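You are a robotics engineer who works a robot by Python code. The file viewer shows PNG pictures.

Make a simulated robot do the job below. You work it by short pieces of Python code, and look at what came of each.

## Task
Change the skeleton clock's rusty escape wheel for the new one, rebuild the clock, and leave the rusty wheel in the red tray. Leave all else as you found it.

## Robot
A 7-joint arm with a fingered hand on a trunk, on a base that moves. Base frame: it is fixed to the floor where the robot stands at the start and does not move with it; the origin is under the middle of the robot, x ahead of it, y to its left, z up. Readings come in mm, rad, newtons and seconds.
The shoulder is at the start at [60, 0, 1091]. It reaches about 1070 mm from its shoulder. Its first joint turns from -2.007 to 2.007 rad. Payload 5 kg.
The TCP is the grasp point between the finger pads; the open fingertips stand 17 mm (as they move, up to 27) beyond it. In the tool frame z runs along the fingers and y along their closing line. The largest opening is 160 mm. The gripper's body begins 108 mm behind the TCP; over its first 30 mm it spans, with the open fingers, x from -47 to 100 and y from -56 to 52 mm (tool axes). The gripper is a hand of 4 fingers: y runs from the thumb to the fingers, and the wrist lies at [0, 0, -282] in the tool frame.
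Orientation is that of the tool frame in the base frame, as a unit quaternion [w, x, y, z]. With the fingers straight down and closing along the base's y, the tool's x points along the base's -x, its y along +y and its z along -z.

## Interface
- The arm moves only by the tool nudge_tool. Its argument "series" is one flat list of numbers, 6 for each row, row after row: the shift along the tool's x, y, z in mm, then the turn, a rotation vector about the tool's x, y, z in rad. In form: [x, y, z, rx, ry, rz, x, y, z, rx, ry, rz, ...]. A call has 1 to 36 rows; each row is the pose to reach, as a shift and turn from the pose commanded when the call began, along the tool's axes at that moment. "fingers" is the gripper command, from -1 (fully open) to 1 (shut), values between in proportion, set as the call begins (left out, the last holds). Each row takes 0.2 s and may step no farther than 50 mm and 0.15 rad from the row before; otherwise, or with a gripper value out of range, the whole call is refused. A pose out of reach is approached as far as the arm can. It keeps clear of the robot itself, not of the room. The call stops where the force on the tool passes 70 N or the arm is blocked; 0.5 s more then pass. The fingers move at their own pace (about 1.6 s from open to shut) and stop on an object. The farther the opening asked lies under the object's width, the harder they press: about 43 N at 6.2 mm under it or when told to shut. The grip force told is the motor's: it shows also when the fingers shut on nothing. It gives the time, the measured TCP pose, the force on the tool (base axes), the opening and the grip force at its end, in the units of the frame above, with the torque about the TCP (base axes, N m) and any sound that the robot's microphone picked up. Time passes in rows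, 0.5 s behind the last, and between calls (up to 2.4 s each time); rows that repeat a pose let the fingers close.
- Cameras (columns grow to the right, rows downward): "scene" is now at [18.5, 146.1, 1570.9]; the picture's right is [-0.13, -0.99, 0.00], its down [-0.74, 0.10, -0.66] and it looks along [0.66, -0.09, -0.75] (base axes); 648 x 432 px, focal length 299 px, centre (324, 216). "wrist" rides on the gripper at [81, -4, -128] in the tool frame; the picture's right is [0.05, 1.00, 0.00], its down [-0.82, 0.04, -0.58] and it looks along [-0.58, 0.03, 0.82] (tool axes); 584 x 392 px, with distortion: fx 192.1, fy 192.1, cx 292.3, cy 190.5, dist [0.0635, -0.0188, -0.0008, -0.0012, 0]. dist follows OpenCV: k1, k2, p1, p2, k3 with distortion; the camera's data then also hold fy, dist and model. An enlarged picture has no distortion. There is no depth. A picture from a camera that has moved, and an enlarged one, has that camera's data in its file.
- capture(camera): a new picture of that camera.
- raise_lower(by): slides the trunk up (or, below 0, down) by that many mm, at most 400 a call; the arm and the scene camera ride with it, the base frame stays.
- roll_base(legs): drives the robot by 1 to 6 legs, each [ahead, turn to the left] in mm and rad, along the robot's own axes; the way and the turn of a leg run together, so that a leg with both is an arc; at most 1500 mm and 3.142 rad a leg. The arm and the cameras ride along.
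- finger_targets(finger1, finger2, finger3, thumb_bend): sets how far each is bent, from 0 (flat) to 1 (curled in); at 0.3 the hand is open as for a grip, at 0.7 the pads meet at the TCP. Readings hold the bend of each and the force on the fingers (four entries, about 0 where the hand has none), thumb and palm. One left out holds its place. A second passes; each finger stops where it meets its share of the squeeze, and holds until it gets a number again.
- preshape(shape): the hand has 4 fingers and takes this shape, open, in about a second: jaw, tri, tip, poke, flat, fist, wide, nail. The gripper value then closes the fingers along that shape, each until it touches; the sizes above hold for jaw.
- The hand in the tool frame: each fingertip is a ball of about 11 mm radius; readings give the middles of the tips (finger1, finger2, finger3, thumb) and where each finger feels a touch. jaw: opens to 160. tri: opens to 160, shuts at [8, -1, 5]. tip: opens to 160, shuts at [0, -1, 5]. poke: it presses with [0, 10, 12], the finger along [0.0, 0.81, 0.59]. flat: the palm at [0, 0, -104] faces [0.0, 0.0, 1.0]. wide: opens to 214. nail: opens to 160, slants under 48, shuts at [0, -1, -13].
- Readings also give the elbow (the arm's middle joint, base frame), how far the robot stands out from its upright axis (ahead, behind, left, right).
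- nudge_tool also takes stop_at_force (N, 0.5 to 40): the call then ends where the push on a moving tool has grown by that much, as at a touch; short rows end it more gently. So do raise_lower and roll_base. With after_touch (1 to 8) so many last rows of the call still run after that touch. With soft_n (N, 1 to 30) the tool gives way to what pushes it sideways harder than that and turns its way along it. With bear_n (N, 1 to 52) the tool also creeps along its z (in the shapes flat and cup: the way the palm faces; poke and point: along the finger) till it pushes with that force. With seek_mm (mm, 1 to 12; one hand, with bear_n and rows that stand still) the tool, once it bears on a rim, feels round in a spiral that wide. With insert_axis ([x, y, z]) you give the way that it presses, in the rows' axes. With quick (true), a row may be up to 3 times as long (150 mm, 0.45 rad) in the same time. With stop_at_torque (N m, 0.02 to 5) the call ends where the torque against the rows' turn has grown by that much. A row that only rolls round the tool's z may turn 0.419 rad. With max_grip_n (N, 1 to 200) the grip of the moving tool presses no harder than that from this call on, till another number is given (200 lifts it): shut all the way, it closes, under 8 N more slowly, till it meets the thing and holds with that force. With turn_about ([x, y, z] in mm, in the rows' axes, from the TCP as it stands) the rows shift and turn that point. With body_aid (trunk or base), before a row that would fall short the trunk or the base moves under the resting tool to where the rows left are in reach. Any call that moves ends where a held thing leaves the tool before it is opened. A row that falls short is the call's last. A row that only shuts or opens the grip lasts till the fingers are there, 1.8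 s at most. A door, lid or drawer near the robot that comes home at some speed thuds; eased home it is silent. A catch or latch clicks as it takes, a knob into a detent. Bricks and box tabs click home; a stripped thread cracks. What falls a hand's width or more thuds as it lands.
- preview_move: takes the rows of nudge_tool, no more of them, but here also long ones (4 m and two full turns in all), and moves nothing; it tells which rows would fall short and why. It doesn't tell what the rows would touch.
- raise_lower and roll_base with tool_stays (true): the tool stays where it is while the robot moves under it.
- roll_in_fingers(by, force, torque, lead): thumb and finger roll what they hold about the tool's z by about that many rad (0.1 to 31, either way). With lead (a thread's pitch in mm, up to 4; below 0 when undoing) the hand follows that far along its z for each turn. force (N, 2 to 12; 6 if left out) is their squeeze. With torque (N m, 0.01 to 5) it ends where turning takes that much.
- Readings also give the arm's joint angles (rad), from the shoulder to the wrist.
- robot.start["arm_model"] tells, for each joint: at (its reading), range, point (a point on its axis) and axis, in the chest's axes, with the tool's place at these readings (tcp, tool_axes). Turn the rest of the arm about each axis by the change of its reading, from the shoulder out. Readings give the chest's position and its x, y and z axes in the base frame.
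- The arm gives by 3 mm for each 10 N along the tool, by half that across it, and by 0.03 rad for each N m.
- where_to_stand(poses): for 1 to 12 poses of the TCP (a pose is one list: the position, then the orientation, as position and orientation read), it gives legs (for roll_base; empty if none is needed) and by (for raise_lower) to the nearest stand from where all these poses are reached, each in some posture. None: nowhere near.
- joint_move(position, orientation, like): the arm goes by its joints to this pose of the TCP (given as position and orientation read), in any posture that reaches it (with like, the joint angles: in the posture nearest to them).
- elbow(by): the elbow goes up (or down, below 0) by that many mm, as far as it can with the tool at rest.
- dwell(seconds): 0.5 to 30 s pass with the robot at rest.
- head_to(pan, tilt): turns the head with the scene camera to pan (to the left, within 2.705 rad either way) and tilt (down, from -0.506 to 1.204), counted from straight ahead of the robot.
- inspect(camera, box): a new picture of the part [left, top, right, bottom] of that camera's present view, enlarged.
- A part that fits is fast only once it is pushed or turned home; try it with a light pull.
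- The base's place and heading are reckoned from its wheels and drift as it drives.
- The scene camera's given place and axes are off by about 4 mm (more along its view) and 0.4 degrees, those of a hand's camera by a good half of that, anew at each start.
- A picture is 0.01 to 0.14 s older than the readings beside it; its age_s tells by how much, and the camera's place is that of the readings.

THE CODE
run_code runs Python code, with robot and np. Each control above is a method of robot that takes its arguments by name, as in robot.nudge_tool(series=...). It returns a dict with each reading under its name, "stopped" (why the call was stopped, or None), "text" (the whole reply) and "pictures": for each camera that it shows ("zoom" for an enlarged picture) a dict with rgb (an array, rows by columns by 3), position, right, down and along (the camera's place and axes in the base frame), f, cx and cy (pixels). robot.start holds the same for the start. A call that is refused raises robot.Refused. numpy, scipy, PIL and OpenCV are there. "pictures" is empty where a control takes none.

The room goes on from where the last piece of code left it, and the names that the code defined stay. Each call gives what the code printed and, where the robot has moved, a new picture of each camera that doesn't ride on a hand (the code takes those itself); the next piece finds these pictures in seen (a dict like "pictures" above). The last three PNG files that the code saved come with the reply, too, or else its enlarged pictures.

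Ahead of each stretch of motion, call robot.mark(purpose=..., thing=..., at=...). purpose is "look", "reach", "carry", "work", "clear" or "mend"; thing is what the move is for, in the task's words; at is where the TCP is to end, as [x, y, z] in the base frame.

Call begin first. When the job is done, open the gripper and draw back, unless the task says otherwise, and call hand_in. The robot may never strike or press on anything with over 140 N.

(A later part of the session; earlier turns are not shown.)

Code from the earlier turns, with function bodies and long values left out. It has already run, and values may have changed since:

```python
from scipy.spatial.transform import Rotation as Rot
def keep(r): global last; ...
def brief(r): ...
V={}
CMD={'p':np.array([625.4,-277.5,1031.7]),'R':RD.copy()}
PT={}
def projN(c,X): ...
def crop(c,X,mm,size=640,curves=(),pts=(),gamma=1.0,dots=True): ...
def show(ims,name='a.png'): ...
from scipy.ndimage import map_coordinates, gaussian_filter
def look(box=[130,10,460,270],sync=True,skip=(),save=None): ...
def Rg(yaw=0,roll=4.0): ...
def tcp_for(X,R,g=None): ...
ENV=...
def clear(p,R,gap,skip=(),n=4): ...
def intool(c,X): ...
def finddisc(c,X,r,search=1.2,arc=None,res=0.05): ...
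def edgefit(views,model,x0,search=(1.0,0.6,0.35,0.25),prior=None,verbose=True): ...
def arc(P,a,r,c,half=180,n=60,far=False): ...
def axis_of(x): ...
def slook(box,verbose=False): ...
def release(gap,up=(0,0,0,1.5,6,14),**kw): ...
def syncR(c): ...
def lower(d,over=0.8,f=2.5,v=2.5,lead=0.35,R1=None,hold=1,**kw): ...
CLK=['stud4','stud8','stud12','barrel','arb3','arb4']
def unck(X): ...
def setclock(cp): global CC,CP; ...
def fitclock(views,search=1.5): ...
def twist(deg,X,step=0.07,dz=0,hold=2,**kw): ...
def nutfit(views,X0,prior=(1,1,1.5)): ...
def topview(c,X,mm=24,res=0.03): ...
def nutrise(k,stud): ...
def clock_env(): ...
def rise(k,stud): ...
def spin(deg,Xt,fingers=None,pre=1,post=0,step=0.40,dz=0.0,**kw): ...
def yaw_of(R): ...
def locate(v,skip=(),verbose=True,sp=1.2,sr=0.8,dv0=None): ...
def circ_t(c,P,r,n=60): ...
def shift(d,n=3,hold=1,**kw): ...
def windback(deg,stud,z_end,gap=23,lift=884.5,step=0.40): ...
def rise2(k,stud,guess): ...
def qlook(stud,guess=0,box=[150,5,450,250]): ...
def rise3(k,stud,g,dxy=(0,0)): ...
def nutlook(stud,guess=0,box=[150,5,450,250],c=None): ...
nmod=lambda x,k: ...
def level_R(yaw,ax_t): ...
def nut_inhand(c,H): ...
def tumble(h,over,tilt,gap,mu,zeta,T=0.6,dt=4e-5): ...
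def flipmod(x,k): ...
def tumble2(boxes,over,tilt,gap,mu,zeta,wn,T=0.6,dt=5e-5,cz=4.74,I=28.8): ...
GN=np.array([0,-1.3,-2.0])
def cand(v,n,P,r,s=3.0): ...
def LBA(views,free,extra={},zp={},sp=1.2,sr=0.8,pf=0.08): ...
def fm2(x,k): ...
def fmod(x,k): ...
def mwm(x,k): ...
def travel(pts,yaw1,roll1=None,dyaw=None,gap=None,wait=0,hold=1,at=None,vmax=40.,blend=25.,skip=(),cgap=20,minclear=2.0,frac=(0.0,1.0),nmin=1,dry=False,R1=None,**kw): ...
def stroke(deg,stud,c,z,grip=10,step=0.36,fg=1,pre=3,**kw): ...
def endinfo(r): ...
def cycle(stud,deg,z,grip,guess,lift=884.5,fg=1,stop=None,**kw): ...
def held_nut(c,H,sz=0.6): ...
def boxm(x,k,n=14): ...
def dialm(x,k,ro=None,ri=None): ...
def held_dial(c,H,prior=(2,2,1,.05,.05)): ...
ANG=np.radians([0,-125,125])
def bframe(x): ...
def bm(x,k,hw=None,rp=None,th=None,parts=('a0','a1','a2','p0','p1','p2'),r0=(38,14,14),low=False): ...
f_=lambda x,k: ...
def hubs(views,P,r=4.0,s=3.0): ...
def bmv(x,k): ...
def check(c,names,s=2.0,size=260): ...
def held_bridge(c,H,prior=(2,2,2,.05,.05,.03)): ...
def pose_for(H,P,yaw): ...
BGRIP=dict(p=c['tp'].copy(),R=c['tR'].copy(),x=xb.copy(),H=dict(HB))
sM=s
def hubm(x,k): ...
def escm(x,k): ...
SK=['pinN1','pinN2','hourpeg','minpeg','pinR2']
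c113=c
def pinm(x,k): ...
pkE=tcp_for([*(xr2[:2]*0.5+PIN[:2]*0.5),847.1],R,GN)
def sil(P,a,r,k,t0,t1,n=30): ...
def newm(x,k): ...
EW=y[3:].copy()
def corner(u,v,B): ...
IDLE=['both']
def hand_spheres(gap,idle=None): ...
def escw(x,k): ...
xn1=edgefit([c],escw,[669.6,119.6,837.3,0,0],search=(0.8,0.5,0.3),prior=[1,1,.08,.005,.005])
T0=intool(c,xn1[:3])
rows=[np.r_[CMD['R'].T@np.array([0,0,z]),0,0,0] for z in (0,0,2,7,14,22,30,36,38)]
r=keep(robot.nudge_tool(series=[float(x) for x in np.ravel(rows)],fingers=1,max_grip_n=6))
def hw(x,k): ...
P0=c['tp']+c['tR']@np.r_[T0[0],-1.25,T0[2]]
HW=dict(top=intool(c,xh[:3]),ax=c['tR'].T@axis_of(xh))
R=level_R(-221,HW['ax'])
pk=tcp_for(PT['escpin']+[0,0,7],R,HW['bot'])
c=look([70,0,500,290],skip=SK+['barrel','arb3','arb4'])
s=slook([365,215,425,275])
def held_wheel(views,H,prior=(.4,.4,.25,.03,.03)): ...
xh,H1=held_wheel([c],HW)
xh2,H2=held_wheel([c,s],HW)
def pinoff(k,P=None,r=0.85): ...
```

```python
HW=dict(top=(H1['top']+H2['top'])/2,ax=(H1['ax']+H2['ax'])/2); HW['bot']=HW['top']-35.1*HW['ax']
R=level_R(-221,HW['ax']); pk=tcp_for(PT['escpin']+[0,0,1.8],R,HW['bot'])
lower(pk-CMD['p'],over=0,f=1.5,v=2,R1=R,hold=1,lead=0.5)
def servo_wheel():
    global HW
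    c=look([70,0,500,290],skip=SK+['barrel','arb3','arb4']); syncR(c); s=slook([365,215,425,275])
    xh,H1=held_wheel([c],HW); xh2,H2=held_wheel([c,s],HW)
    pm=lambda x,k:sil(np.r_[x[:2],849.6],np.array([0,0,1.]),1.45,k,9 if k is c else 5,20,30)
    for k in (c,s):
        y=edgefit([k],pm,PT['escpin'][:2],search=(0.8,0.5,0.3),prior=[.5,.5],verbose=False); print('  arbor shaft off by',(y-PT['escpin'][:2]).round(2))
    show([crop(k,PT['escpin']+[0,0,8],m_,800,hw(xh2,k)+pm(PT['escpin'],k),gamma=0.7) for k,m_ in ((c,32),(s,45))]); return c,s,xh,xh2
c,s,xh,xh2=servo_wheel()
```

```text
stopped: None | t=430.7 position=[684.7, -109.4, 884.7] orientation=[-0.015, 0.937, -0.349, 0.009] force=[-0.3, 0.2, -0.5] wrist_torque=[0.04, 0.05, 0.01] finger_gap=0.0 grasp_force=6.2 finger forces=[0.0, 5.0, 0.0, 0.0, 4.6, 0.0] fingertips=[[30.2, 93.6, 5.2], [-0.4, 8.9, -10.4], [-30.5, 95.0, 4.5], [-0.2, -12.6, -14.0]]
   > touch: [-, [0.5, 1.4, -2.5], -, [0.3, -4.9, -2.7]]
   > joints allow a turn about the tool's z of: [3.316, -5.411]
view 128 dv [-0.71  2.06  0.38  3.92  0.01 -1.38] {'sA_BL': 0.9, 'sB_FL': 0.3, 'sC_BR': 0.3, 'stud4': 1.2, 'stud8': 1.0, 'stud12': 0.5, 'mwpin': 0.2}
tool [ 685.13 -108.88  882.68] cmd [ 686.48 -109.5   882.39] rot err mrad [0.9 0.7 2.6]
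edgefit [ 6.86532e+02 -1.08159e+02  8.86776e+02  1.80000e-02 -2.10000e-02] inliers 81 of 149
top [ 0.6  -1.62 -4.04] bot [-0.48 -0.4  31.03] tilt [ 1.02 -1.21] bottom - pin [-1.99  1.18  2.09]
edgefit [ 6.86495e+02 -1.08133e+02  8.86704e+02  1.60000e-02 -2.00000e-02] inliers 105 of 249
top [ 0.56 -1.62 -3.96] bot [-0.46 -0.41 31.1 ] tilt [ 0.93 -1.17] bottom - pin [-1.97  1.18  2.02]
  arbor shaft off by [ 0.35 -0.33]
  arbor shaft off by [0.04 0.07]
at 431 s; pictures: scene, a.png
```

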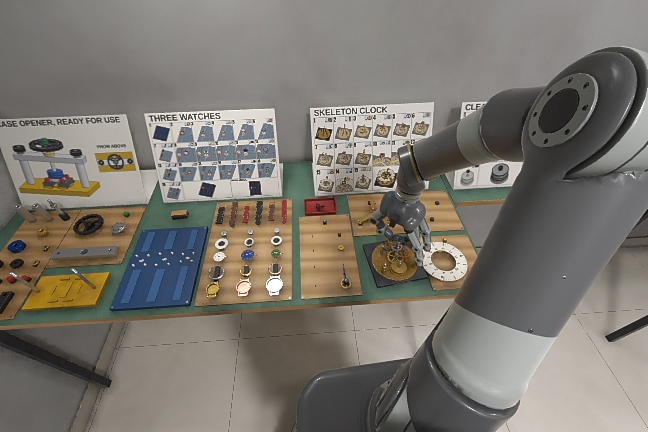

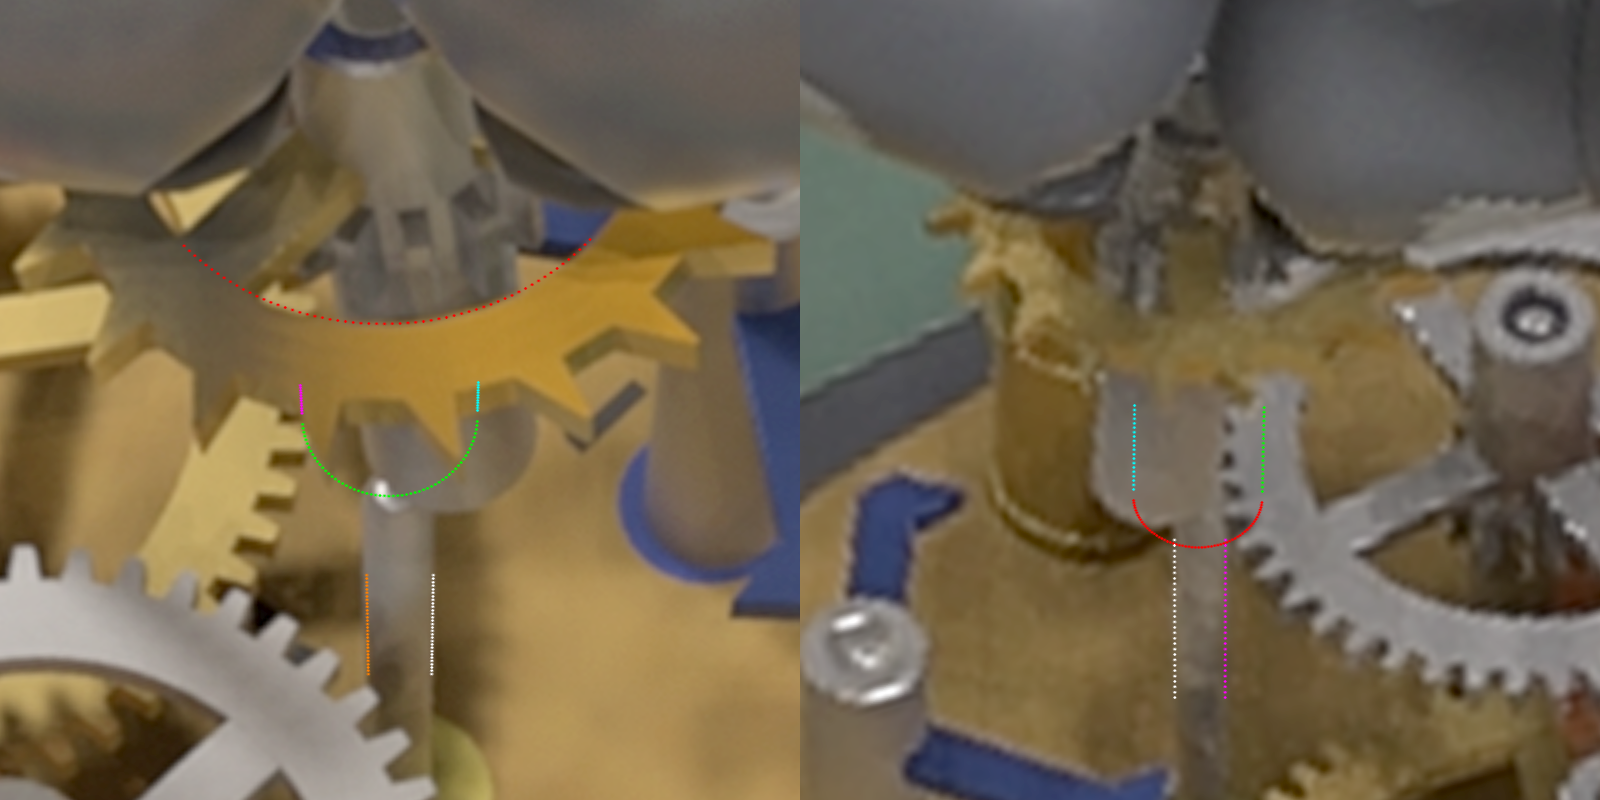

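```python
def held_wheel(views,H,prior=(.5,.5,.3,.05,.05),wide=True):
    c=views[0]; best=None; Fs=[gaussian_filter(np.sqrt(k['rgb'].astype(np.float32)+8),(0.9,0.9,0)) for k in views]
    Gs=[np.sqrt(sum((np.gradient(F,axis=i)**2).sum(2) for i in (0,1))) for F in Fs]; top=c['tp']+c['tR']@H['top']; a0=c['tR']@H['ax']
    for dx in np.arange(-0.12,0.121,0.008) if wide else [0]:
        for dy in np.arange(-0.12,0.121,0.008) if wide else [0]:
            x=np.r_[top,a0[:2]/a0[2]+[dx,dy]]; sc=0
            for k,G_ in zip(views,Gs):
                q=projN(k,np.vstack(hw(x,k)[-3:]))-.5; sc+=np.mean(np.sqrt(map_coordinates(G_,[q[:,1],q[:,0]],order=1)))
            if best is None or sc>best[0]: best=(sc,x)
    x=edgefit(views,hw,best[1],search=(0.6,0.4,0.3),prior=prior)
    H2=dict(top=intool(c,x[:3]),ax=c['tR'].T@axis_of(x)); H2['bot']=H2['top']-35.1*H2['ax']; print('top',H2['top'].round(2),'bot',H2['bot'].round(2),'tilt',np.degrees(x[3:]).round(2),'bottom - pin',(x[:3]-35.1*axis_of(x)-PT['escpin']).round(2)); return x,H2
Hg=dict(HW); Hg['top']=HW['top']+[0,0,0.3]
xh,H1=held_wheel([c],Hg); xh2,H2=held_wheel([c,s],Hg)
show([crop(k,PT['escpin']+[0,0,12],m_,800,hw(xh2,k),gamma=0.7) for k,m_ in ((c,36),(s,45))])
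```

```text
edgefit [ 6.86199e+02 -1.08184e+02  8.86430e+02 -5.40000e-02 -6.20000e-02] inliers 119 of 149
top [ 0.36 -1.37 -3.7 ] bot [ 0.26 -2.87 31.37] tilt [-3.09 -3.53] bottom - pin [0.19 2.57 1.85]
edgefit [ 6.86317e+02 -1.08287e+02  8.86730e+02 -5.40000e-02 -6.20000e-02] inliers 199 of 249
top [ 0.52 -1.38 -4.  ] bot [ 0.39 -2.89 31.07] tilt [-3.08 -3.58] bottom - pin [0.3  2.5  2.15]
at 431 s; pictures: a.png
```

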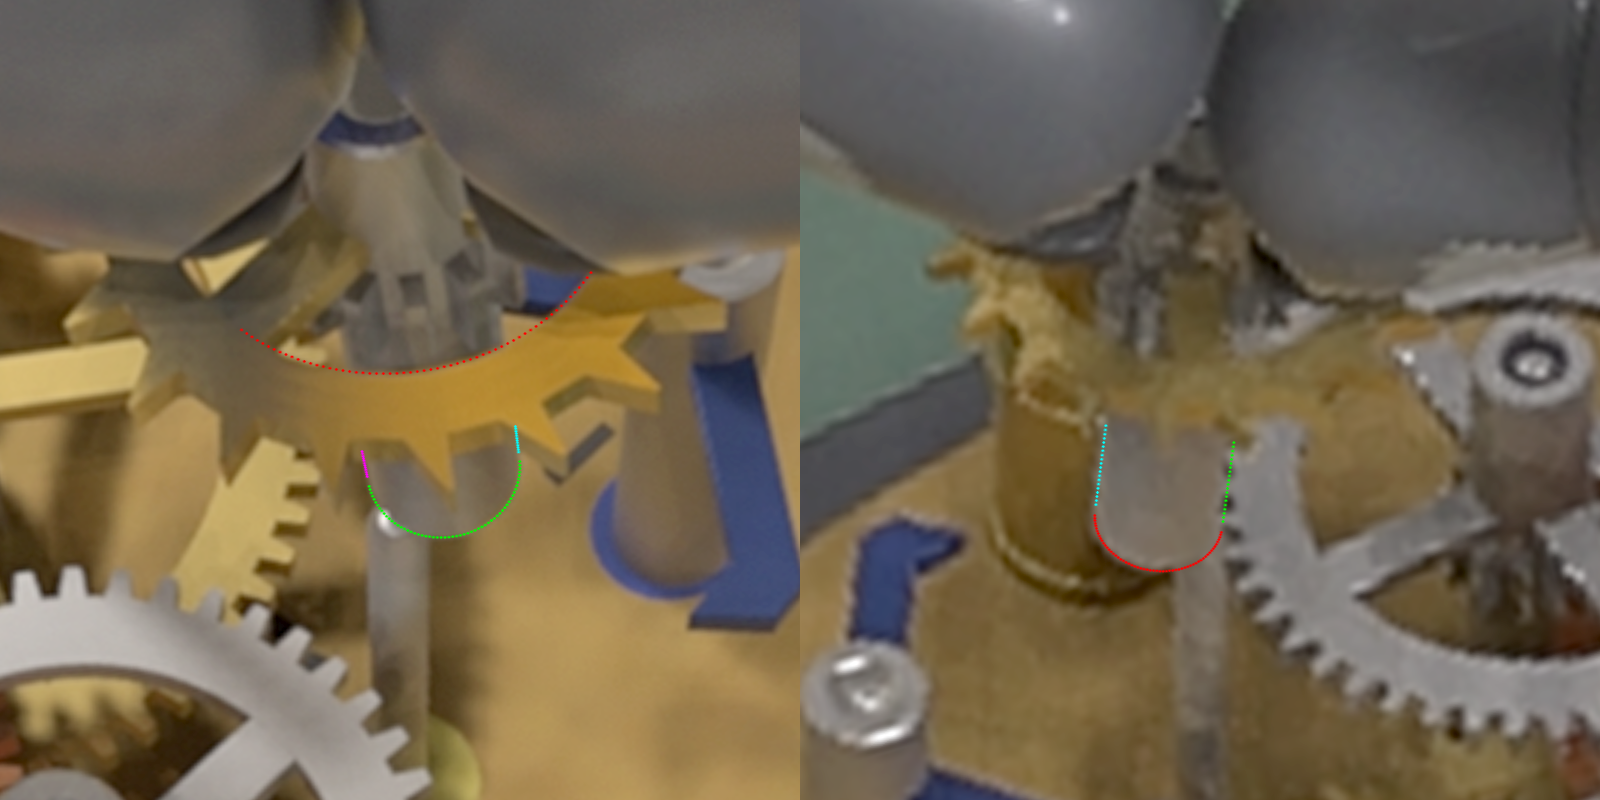

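```python
def avgH(H1,H2):
    H=dict(top=(H1['top']+H2['top'])/2,ax=(H1['ax']+H2['ax'])/2); H['bot']=H['top']-35.1*H['ax']; return H
def moveto(p,R,n=3,hold=1,**kw):
    rv=Rot.from_matrix(CMD['R'].T@R).as_rotvec(); d=CMD['R'].T@(p-CMD['p']); t=np.r_[np.arange(1,n+1)/n,[1]*hold]; s_=0.5*t+0.5*(3*t*t-2*t**3)
    r=keep(robot.nudge_tool(series=[float(v) for v in np.ravel([np.r_[d*q,rv*q] for q in s_])],**kw)); CMD['p']=np.array(p,float); CMD['R']=R; return r
def wheel_look():
    global HW
    c=look([70,0,500,290],skip=SK+['barrel','arb3','arb4']); syncR(c); s=slook([365,215,425,275])
    xh,H1=held_wheel([c],HW); xh2,H2=held_wheel([c,s],HW); HW=avgH(H1,H2)
    show([crop(k,PT['escpin']+[0,0,12],m_,800,hw(xh2,k),gamma=0.7) for k,m_ in ((c,36),(s,45))])
    return c,c['tp']+c['tR']@HW['bot']-PT['escpin'],c['tR']@HW['ax']
HW=avgH(H1,H2); R=level_R(-221,HW['ax']); pk=tcp_for(PT['escpin']+[0,0,1.6],R,HW['bot']); print(pk-CMD['p'])
r=moveto(pk,R); print(r['fingertips'],r['force'])
c,e,a=wheel_look(); print(e,np.degrees(a[:2]))
```

```text
[ 1.43279402 -0.59910347 -0.16613616]
[[30.2, 93.6, 5.2], [-0.4, 8.9, -10.4], [-30.5, 95.0, 4.5], [-0.2, -12.6, -14.0]] [-0.1, -0.3, -0.9]
view 130 dv [ 1.61  2.95  1.05  1.44  0.04 -0.41] {'sA_BL': 2.8, 'sA_FL': 0.4, 'sB_FL': 0.4, 'stud4': 0.7, 'stud8': 1.0, 'mwpin': 0.5}
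tool [ 685.9  -109.88  882.42] cmd [ 686.56 -109.48  882.51] rot err mrad [-2.5 -2.9  1.3]
edgefit [ 6.87098e+02 -1.08879e+02  8.86250e+02 -1.13000e-01  1.36000e-01] inliers 94 of 149
top [ 0.28 -1.38 -3.89] bot [ 6.08 -1.87 30.72] tilt [-6.5  7.8] bottom - pin [ 3.12 -4.98  2.09]
edgefit [ 6.87295e+02 -1.09038e+02  8.86358e+02 -1.00000e-02 -5.00000e-03] inliers 193 of 249
top [ 0.54 -1.38 -4.  ] bot [ 0.44 -3.24 31.05] tilt [-0.58 -0.28] bottom - pin [-0.25 -0.27  1.66]
[ 1.43299648 -2.62640153  1.87399984] [-3.48726972  3.70189076]
at 432 s; pictures: scene, a.png
```

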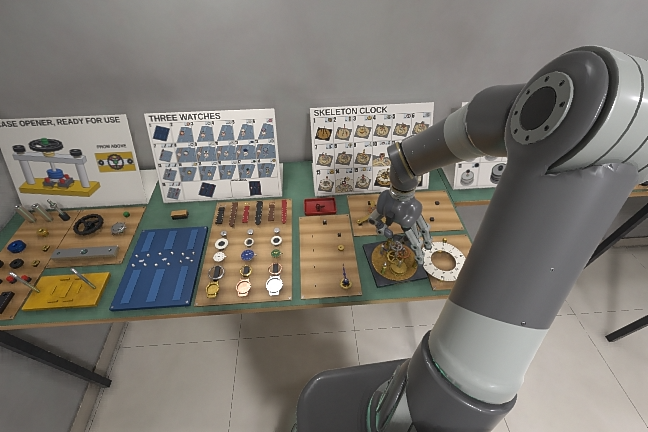

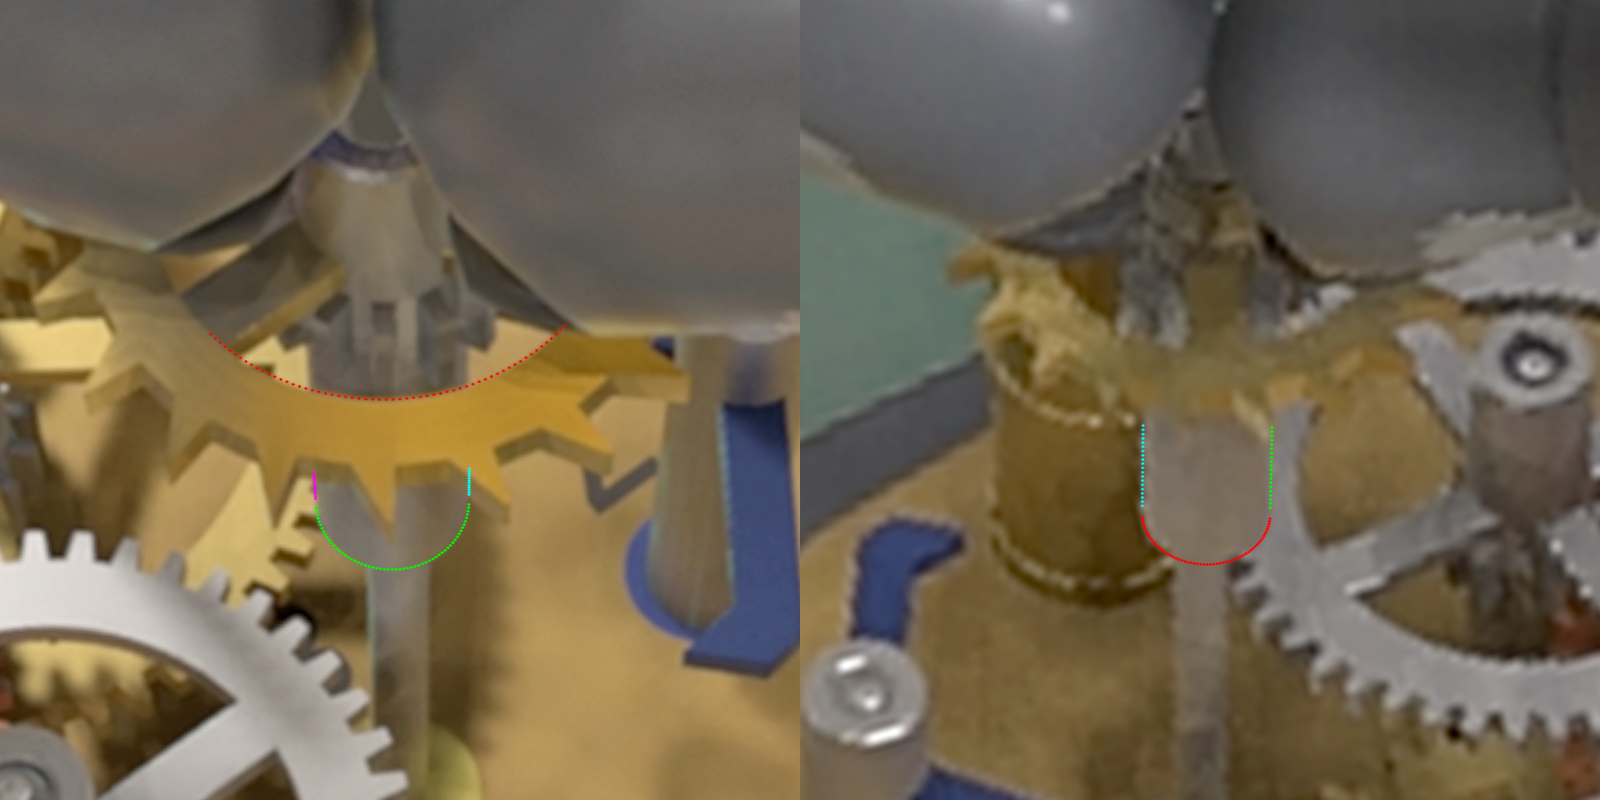

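```python
HW=dict(top=np.array([0.54,-1.38,-4.0]),bot=np.array([0.44,-3.24,31.05])); HW['ax']=(HW['top']-HW['bot'])/35.1
Z=np.array([0.6,1.3,2,2.8,3.8,5,6.8,9,11.5,14]); rows=[np.r_[CMD['R'].T@np.array([0.25+0.3*z/14,0.25+0.1*z/14,-z]),0,0,0] for z in Z]
r=keep(robot.nudge_tool(series=[float(x) for x in np.ravel(rows)],stop_at_force=1.8)); CMD['p']=CMD['p']+[0.55,0.35,-14]; brief(r)
c=look([70,0,500,290],skip=SK+['barrel','arb3','arb4']); syncR(c); s=slook([365,215,425,275])
xh2,H2=held_wheel([c,s],HW,wide=False)
show([crop(k,PT['escpin']+[0,0,0],m_,800,hw(xh2,k),gamma=0.7) for k,m_ in ((c,45),(s,55))])
```

```text
stopped: None | t=434.0 position=[687.8, -109.9, 870.8] orientation=[0.023, 0.937, -0.349, -0.004] force=[0.2, -1.0, -1.0] wrist_torque=[0.0, 0.02, 0.01] finger_gap=0.0 grasp_force=6.5 finger forces=[0.1, 4.9, 0.0, 0.1, 4.3, 0.0] fingertips=[[30.2, 93.6, 5.2], [-0.4, 8.9, -10.4], [-30.5, 95.0, 4.5], [-0.2, -12.6, -14.0]]
   > touch: [-, [-0.1, 2.2, -1.6], -, [0.4, -4.9, -2.7]]
   > joints allow a turn about the tool's z of: [3.142, -5.411]
view 132 dv [ 0.13  2.23 -0.37  2.61 -0.3  -2.83] {'sA_BL': 0.6, 'sB_FL': 0.7, 'stud4': 0.6, 'stud8': 1.5, 'mwpin': 0.3}
tool [ 687.25 -108.91  868.73] cmd [ 686.45 -109.53  868.42] rot err mrad [ 2.   2.1 -0.3]
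edgefit [ 6.88611e+02 -1.08371e+02  8.72560e+02 -3.00000e-03 -3.00000e-03] inliers 133 of 249
top [ 0.69 -1.13 -3.88] bot [ 0.55 -2.77 31.18] tilt [-0.16 -0.17] bottom - pin [  0.81   0.33 -12.14]
at 434 s; pictures: scene, a.png
```

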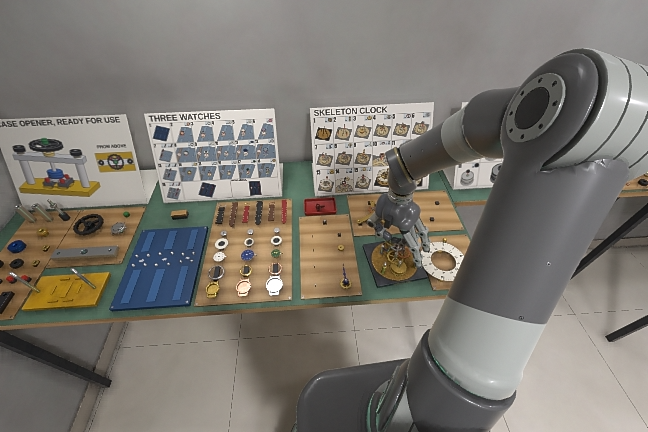

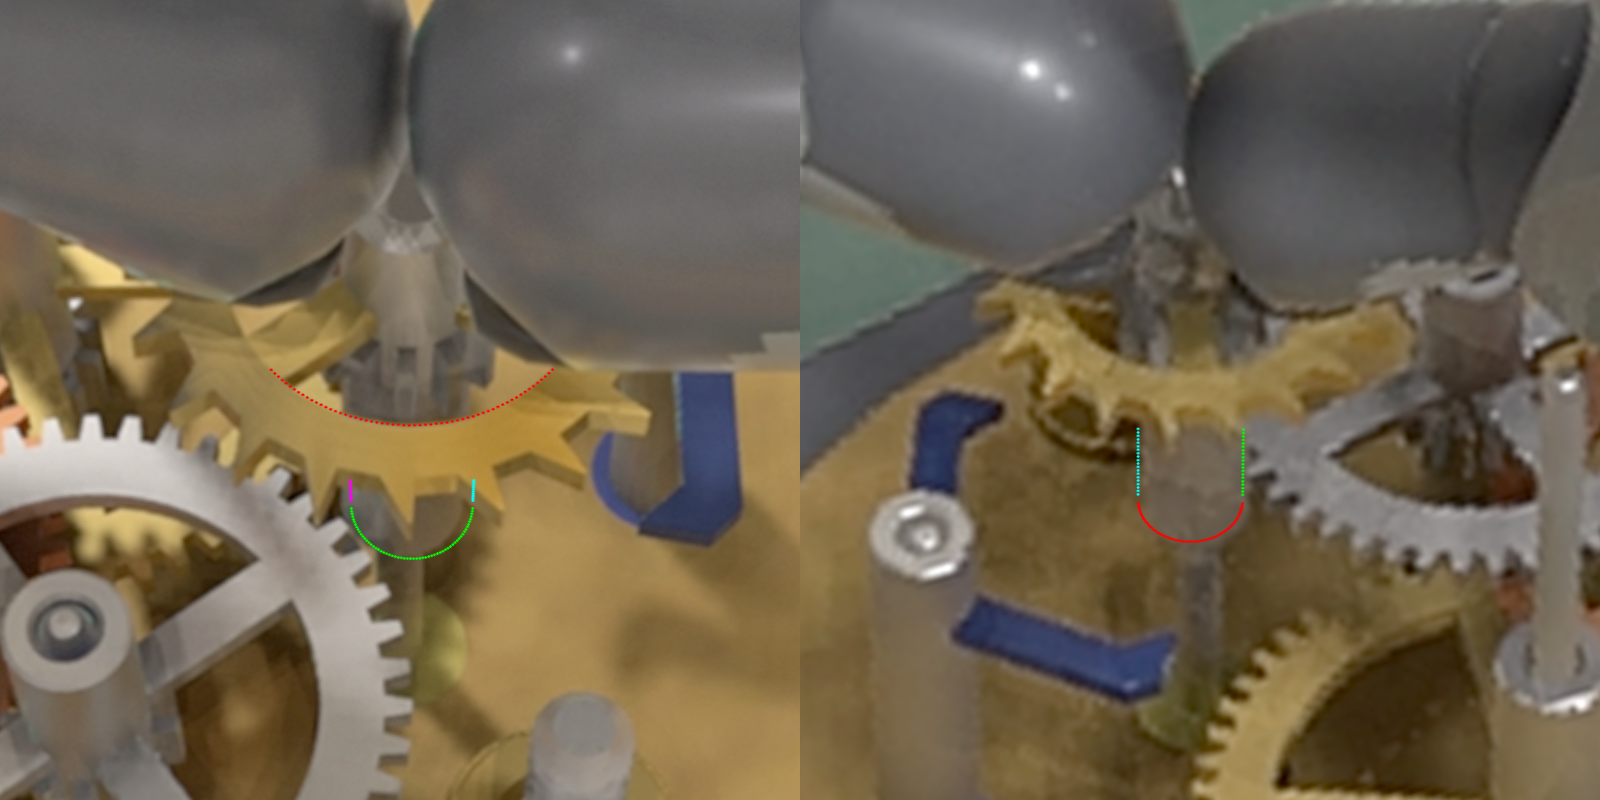

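```python
HW=H2; d=np.r_[(PT['escpin']-xh2[:3])[:2]*0.8,849.5-xh2[2]]; print(d,clear(CMD['p']+d,CMD['R'],0,n=5))
r=lower(d,over=0.8,f=2.0,v=3.2,lead=0.25,hold=0)
c=look([70,0,500,290],skip=SK+['barrel','arb3','arb4']); syncR(c); s=slook([365,215,425,275])
top=c['tp']+c['tR']@HW['top']; print('tube top',top.round(2))
ring=lambda x,k:[arc(np.array(x[:3]),[0,0,1],EW[2],k,48)]
show([crop(k,PT['escpin']-[0,0,6],m_,800,ring(np.r_[PT['escpin'][:2],842.45],k),gamma=0.7) for k,m_ in ((c,45),(s,55))])
```

```text
[ -0.56889184  -0.18303343 -23.06049608] [(('thumb', 'pallet'), np.float64(1.1)), (('finger', 'stack'), np.float64(1.6)), (('finger', 'arb4'), np.float64(4.6)), (('finger', 'arb3'), np.float64(5.2)), (('finger', 'centrehub'), np.float64(5.6))]
stopped: stopped in row 10: the force on the tool changed by as much as was asked; the commanded pose now lies on the row's line, as far along as the tool got | t=436.7 position=[685.7, -110.7, 847.6] orientation=[0.023, 0.937, -0.349, -0.004] force=[0.1, -0.3, 0.7] wrist_torque=[0.03, 0.01, 0.01] finger_gap=0.0 grasp_force=5.7 finger forces=[0.0, 6.0, 0.0, 0.0, 5.7, 0.1] fingertips=[[30.2, 93.6, 5.2], [0.2, 9.6, -10.8], [-30.5, 95.0, 4.5], [-0.2, -12.6, -14.0]]
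   > touch: [-, [0.4, 2.5, -1.8], -, [0.8, -4.9, -2.7]]
   > joints allow a turn about the tool's z of: [2.967, -5.585]
   > stopped in row 10: the force on the tool changed by as much as was asked; the commanded pose now lies on the row's line, as far along as the tool got
view 134 dv [-0.02  2.81 -0.09  0.72 -1.87 -0.23] {'sB_FL': 0.4, 'pinL2': 0.5, 'stud4': 0.7, 'stud8': 0.4, 'stud12': 1.8, 'mwpin': 2.1}
tool [ 686.76 -109.1   846.25] cmd [ 686.69 -109.09  844.87] rot err mrad [-4.1 -2.7  2. ]
tube top [ 688.11 -108.54  850.08]
at 437 s; pictures: scene, a.png
```

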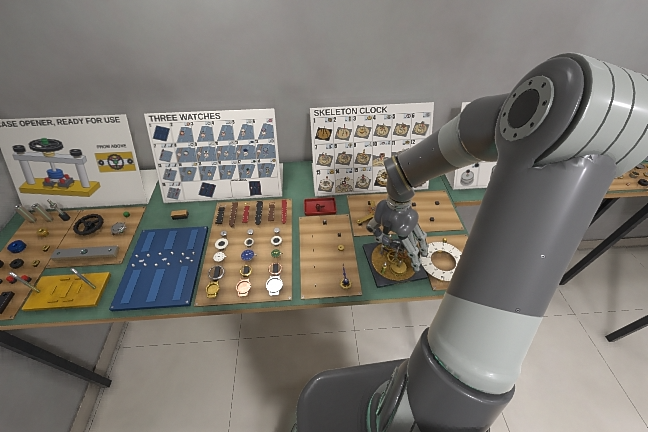

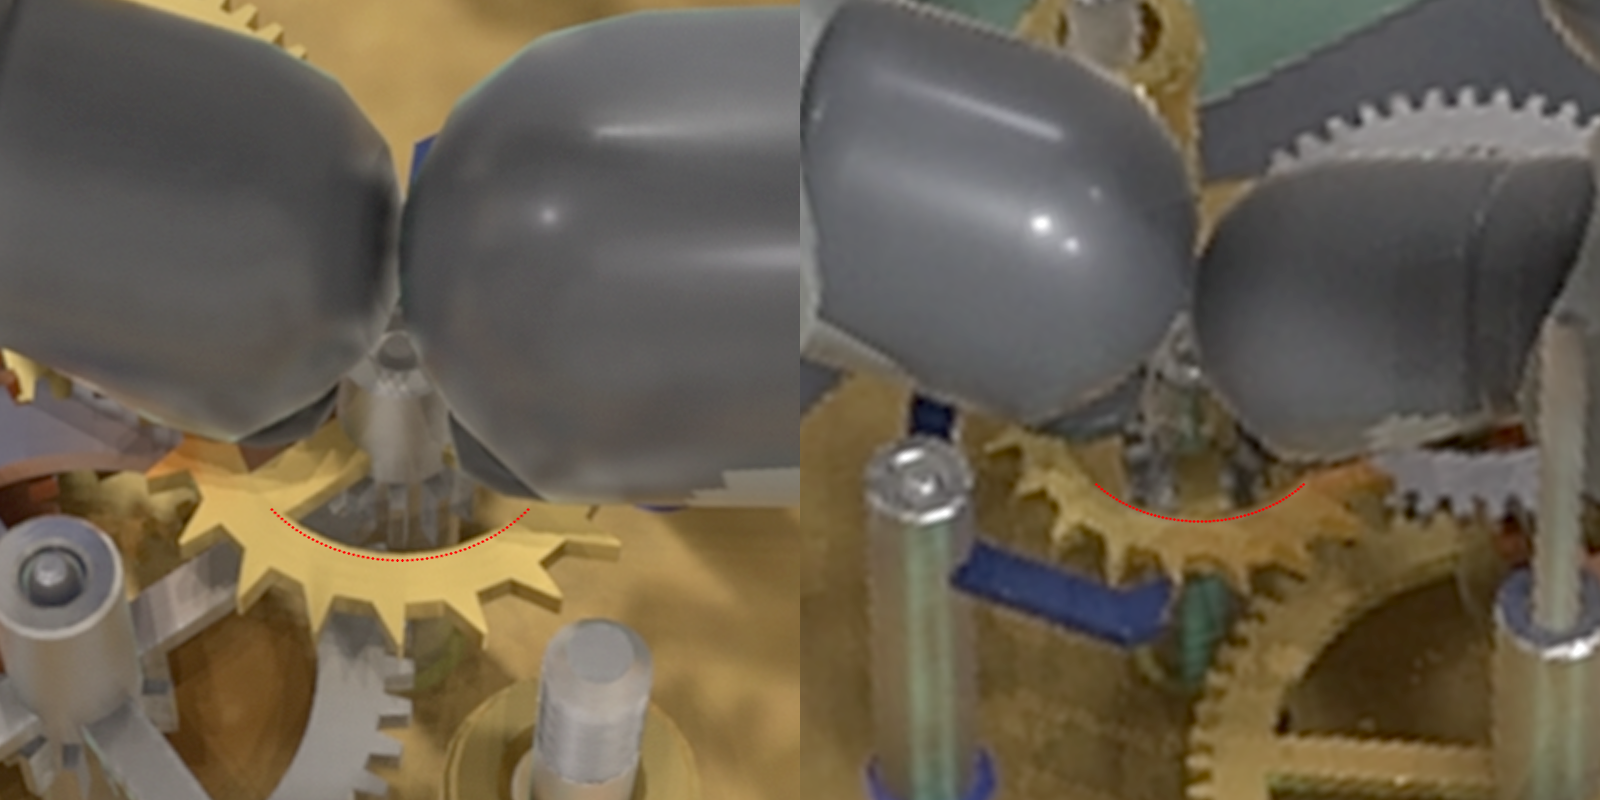

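```python
robot.mark(purpose='clear',thing='new escape wheel',at=(CMD['p']+[0,0,12]).round(1).tolist())
release(10,up=(0,0,1.5,6,12))
c=look([70,0,500,290],skip=SK+['barrel','arb3','arb4']); syncR(c); s=slook([365,215,425,275])
xs=edgefit([c,s],escw,[*PT['escpin'],0,0],search=(0.8,0.5,0.3),prior=[1,1,1,.02,.02])
xo=edgefit([c113,sM],escw,[*PT['escpin'],0,0],search=(0.8,0.5,0.3),prior=[1,1,1,.02,.02])
st=slook([295,185,350,225])
show([crop(c,PT['escpin']-[0,0,4],40,600,escw(xs,c),gamma=0.7),crop(s,PT['escpin']-[0,0,8],60,600,gamma=0.7),crop(st,[907,73,805],130,600,gamma=0.7)])
```

```text
stopped: None | t=438.6 position=[686.7, -109.5, 859.3] orientation=[0.023, 0.937, -0.349, -0.004] force=[0.1, 0.0, 0.5] wrist_torque=[-0.04, -0.05, 0.02] finger_gap=9.4 grasp_force=0.0 finger forces=[0.0, 0.0, 0.1, 0.0, 0.1, 0.0] fingertips=[[30.1, 124.4, -13.9], [0.4, 14.7, -11.4], [-29.2, 123.6, -14.8], [-0.4, -17.1, -14.5]]
   > joints allow a turn about the tool's z of: [2.967, -5.585]
view 136 dv [ 1.72  1.55  0.89  2.8   0.26 -0.95] {'sA_BL': 3.2, 'sA_FL': 0.4, 'sB_FL': 0.5, 'stud4': 0.8, 'stud8': 0.8, 'mwpin': 0.7}
tool [ 686.48 -109.21  857.52] cmd [ 686.76 -109.1   858.25] rot err mrad [ 1.3 -1.  -1.2]
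edgefit [ 6.87778e+02 -1.08723e+02  8.49688e+02 -5.00000e-03 -1.10000e-02] inliers 406 of 465
edgefit [ 6.88085e+02 -1.08738e+02  8.49680e+02 -5.00000e-03  3.00000e-03] inliers 331 of 465
at 439 s; pictures: scene, a.png
```

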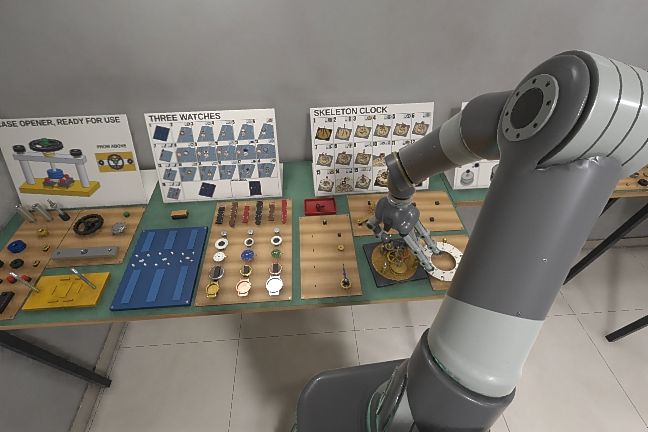

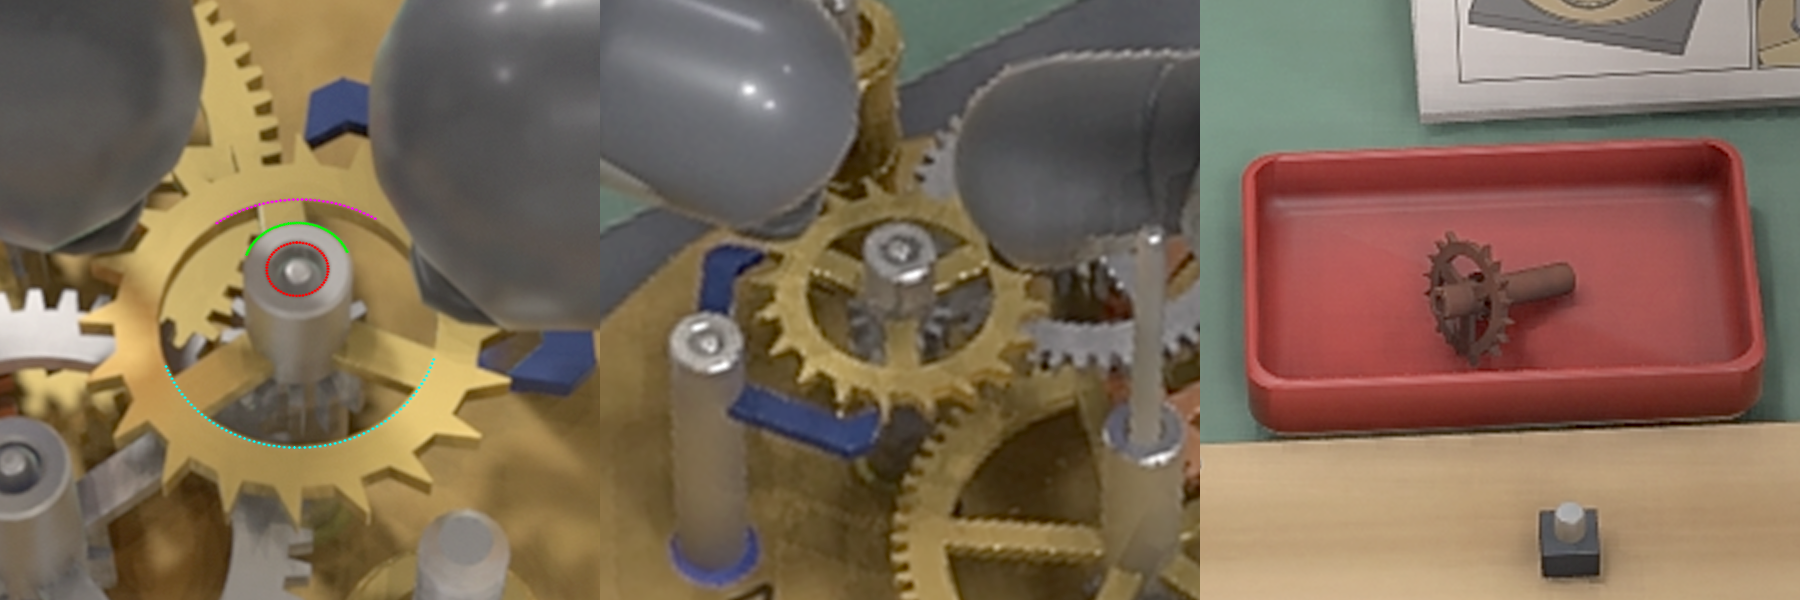

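```python
ENV['esc']=('cyl',*PT['escpin'][:2],3.7,816,849.7); IDLE[0]='half'
xb=BGRIP['x'].copy(); xb[2]=813.3; xb[3:5]=0; a4=xb[5]+ANG[1]; PB=np.r_[xb[:2]+15*np.array([np.cos(a4),np.sin(a4)]),xb[2]-1.3]
R=Rg(np.degrees(a4),1.5); pk=tcp_for(PB,R,GN); print(pk,clear(pk,R,13,('bridgep',)))
robot.mark(purpose='reach',thing='bridge (with the minute wheel on it)',at=pk.round(1).tolist())
travel([CMD['p']+[0,0,40],[745,-108,900],pk+[0,0,45],pk+[0,0,8]],np.degrees(a4),1.5,gap=13,cgap=13,hold=2,frac=(0.25,0.85),blend=22,vmax=38,skip=('bridgep',),minclear=0.5)
c=look([70,0,500,290],skip=SK+CLK); syncR(c)
xb=edgefit([c],bmv,xb,search=(1.6,1.0,0.6,0.4,0.3),prior=[2,2,1,.004,.004,.03]); print(np.degrees(xb[5]))
show([crop(c,xb[:3],150,900,bmv(xb,c),gamma=0.8)])
```

```text
[ 832.6548919  -111.03856139  810.03471538] [(('idle', 'card'), np.float64(4.9)), (('finger', 'bc'), np.float64(8.1)), (('thumb', 'bc'), np.float64(8.5)), (('finger', 'mwp'), np.float64(10.5))]
22 rows; turn 85 clearance [(('finger', 'stack'), 2.0), (('idle', 'card'), 4.9), (('thumb', 'pallet'), 10.4), (('thumb', 'stud12'), 11.3)]
stopped: None | t=443.1 position=[833.8, -112.3, 819.3] orientation=[0.012, 0.928, 0.372, 0.001] force=[0.1, -0.5, 0.2] wrist_torque=[0.01, -0.02, 0.01] finger_gap=12.8 grasp_force=0.0 finger forces=[0.0, 0.0, 0.0, 0.0, 0.0, 0.0] fingertips=[[30.5, 122.3, -13.1], [0.2, 17.6, -12.0], [-29.2, 123.6, -14.8], [-1.0, -18.5, -13.4]]
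   > mean force: [0.03, -0.28, 0.22]
   > joints allow a turn about the tool's z of: [4.014, -3.84]
view 139 dv [-1.33  0.13  0.44 -0.38  0.11 -0.51] {'sA_BL': 0.6, 'sB_FL': 0.4, 'sC_BR': 0.2}
tool [ 832.94 -111.21  817.93] cmd [ 832.65 -111.04  818.03] rot err mrad [-0.7  8.9 -3.2]
edgefit [ 8.42512e+02 -9.95660e+01  8.13258e+02 -2.00000e-03  1.00000e-03
 -1.99000e-01] inliers 386 of 472
-11.39614154694029
at 443 s; pictures: scene, a.png
```

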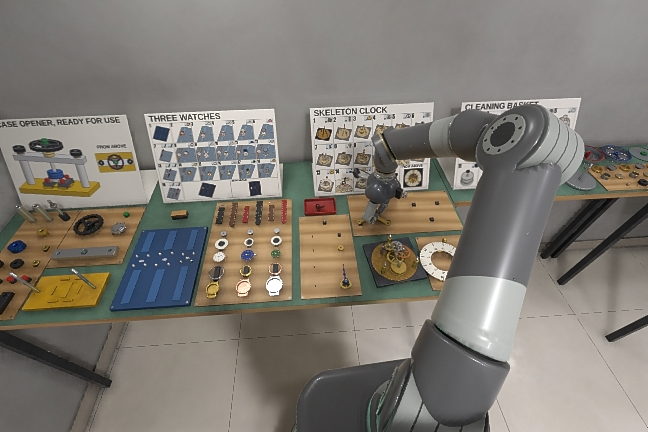

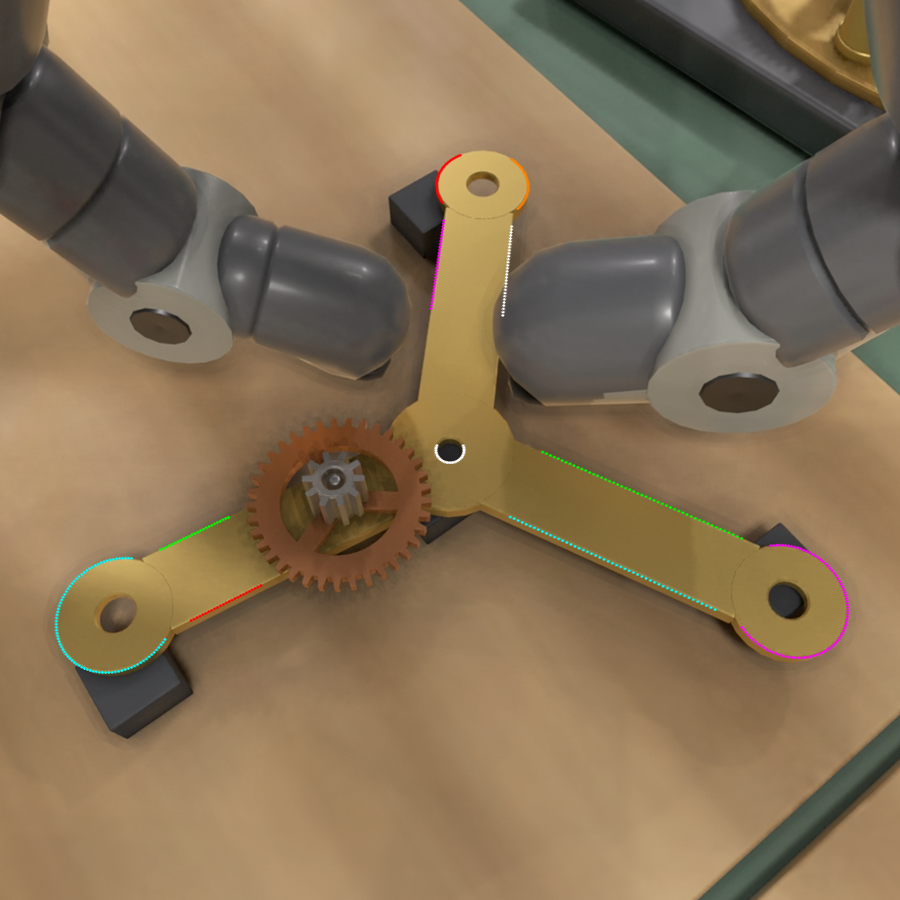

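```python
a4=xb[5]+ANG[1]; PB=np.r_[xb[:2]+14.6*np.array([np.cos(a4),np.sin(a4)]),xb[2]-1.3]; R=Rg(np.degrees(a4),1.5); pk=tcp_for(PB,R,GN)-[0,0,0.2]
r=lower(pk-CMD['p'],over=0,f=2.0,v=3,R1=R,hold=0)
c=look([70,0,500,290],skip=SK+CLK); syncR(c)
xb=edgefit([c],bmv,xb,search=(1.0,0.6,0.4,0.3),prior=[2,2,1,.004,.004,.03]); PB=np.r_[xb[:2]+14.6*np.array([np.cos(a4),np.sin(a4)]),xb[2]-1.3]; T0=intool(c,PB); print('pinch point in tool',T0.round(2))
if not(abs(T0[0])<1.6 and abs(T0[1]+1.3)<1.3 and -2.9<T0[2]<-1.6):
    shift(CMD['R']@(T0-[0,-1.3,-2.25]),n=2,hold=0); print('corrected')
robot.mark(purpose='carry',thing='bridge (back onto the studs)',at=[650.1,-133.6,850])
r=keep(robot.nudge_tool(series=[0]*6,fingers=1,max_grip_n=14)); brief(r)
r=keep(robot.finger_targets(finger1=0,finger3=0))
rows=[np.r_[CMD['R'].T@np.array([0,0,z]),0,0,0] for z in (1,3.5,7,11,14,15)]
r=keep(robot.nudge_tool(series=[float(x) for x in np.ravel(rows)])); CMD['p']=CMD['p']+[0,0,15]; brief(r)
c=look([70,0,500,290],skip=SK+CLK); syncR(c); xb,HB=held_bridge(c,BGRIP['H'])
show([crop(c,xb[:3],150,900,bmv(xb,c),gamma=0.8)])
```

```text
stopped: None | t=444.2 position=[832.3, -112.5, 812.6] orientation=[0.014, 0.928, 0.372, 0.005] force=[-1.2, -0.9, -0.9] wrist_torque=[0.0, 0.03, -0.01] finger_gap=12.8 grasp_force=0.1 finger forces=[0.1, 0.0, 0.1, 0.0, 0.0, 0.0] fingertips=[[30.5, 122.3, -13.1], [0.2, 17.6, -12.0], [-29.2, 123.6, -14.8], [-1.0, -18.5, -13.4]]
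   > joints allow a turn about the tool's z of: [4.014, -3.84]
view 140 dv [-1.48  1.83  0.67 -0.09  0.13 -2.63] {'sA_BL': 0.8, 'sB_FL': 0.3, 'sC_BR': 0.2}
tool [ 833.08 -111.36  809.73] cmd [ 832.87 -110.61  809.79] rot err mrad [-2.9  0.1  0.7]
edgefit [ 8.42501e+02 -9.95390e+01  8.13263e+02 -3.00000e-03  2.00000e-03
 -1.99000e-01] inliers 380 of 472
pinch point in tool [ 0.37 -2.   -2.29]
stopped: None | t=445.5 position=[832.1, -112.4, 812.6] orientation=[0.014, 0.928, 0.372, 0.005] force=[-0.3, 0.5, 0.2] wrist_torque=[-0.01, -0.04, -0.01] finger_gap=5.7 grasp_force=6.4 finger forces=[0.6, 4.4, 0.0, 0.1, 4.5, 0.1] fingertips=[[30.5, 105.7, -0.2], [-0.3, 11.8, -11.8], [-30.1, 107.3, -3.0], [0.4, -17.2, -14.1]]
   > mean force: [0.23, 0.05, 0.23]
   > touch: [[30.3, 106.1, 10.6], [3.4, 4.3, -2.5], -, [1.8, -8.6, -2.2]]
   > joints allow a turn about the tool's z of: [4.014, -3.84]
stopped: None | t=448.1 position=[832.5, -112.8, 827.3] orientation=[0.014, 0.928, 0.372, 0.005] force=[0.1, 0.3, -0.1] wrist_torque=[-0.03, -0.02, 0.02] finger_gap=119.9 grasp_force=4.8 finger forces=[0.0, 4.5, 0.0, 0.0, 4.4, 0.0] fingertips=[[30.6, 115.0, -5.1], [-0.3, 11.8, -11.8], [-30.1, 124.3, -14.9], [0.4, -17.2, -14.1]]
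   > touch: [-, [4.0, 5.6, -1.8], -, [2.1, -8.2, -1.5]]
   > joints allow a turn about the tool's z of: [4.014, -3.84]
view 141 dv [-0.47  1.97  0.39 -0.25  0.11 -3.51] {'sA_BL': 0.5, 'sB_FL': 0.2, 'sC_BR': 0.1}
tool [ 833.39 -110.91  824.86] cmd [ 833.08 -111.36  824.73] rot err mrad [ 0.8 -0.9 -0.3]
bridge [844.15 -99.49 826.83] tilt [0.44 1.22] yaw -12.42 | in tool [15.66 -0.79 -2.01] normal [1.11 1.04]
at 448 s; pictures: scene, a.png
```

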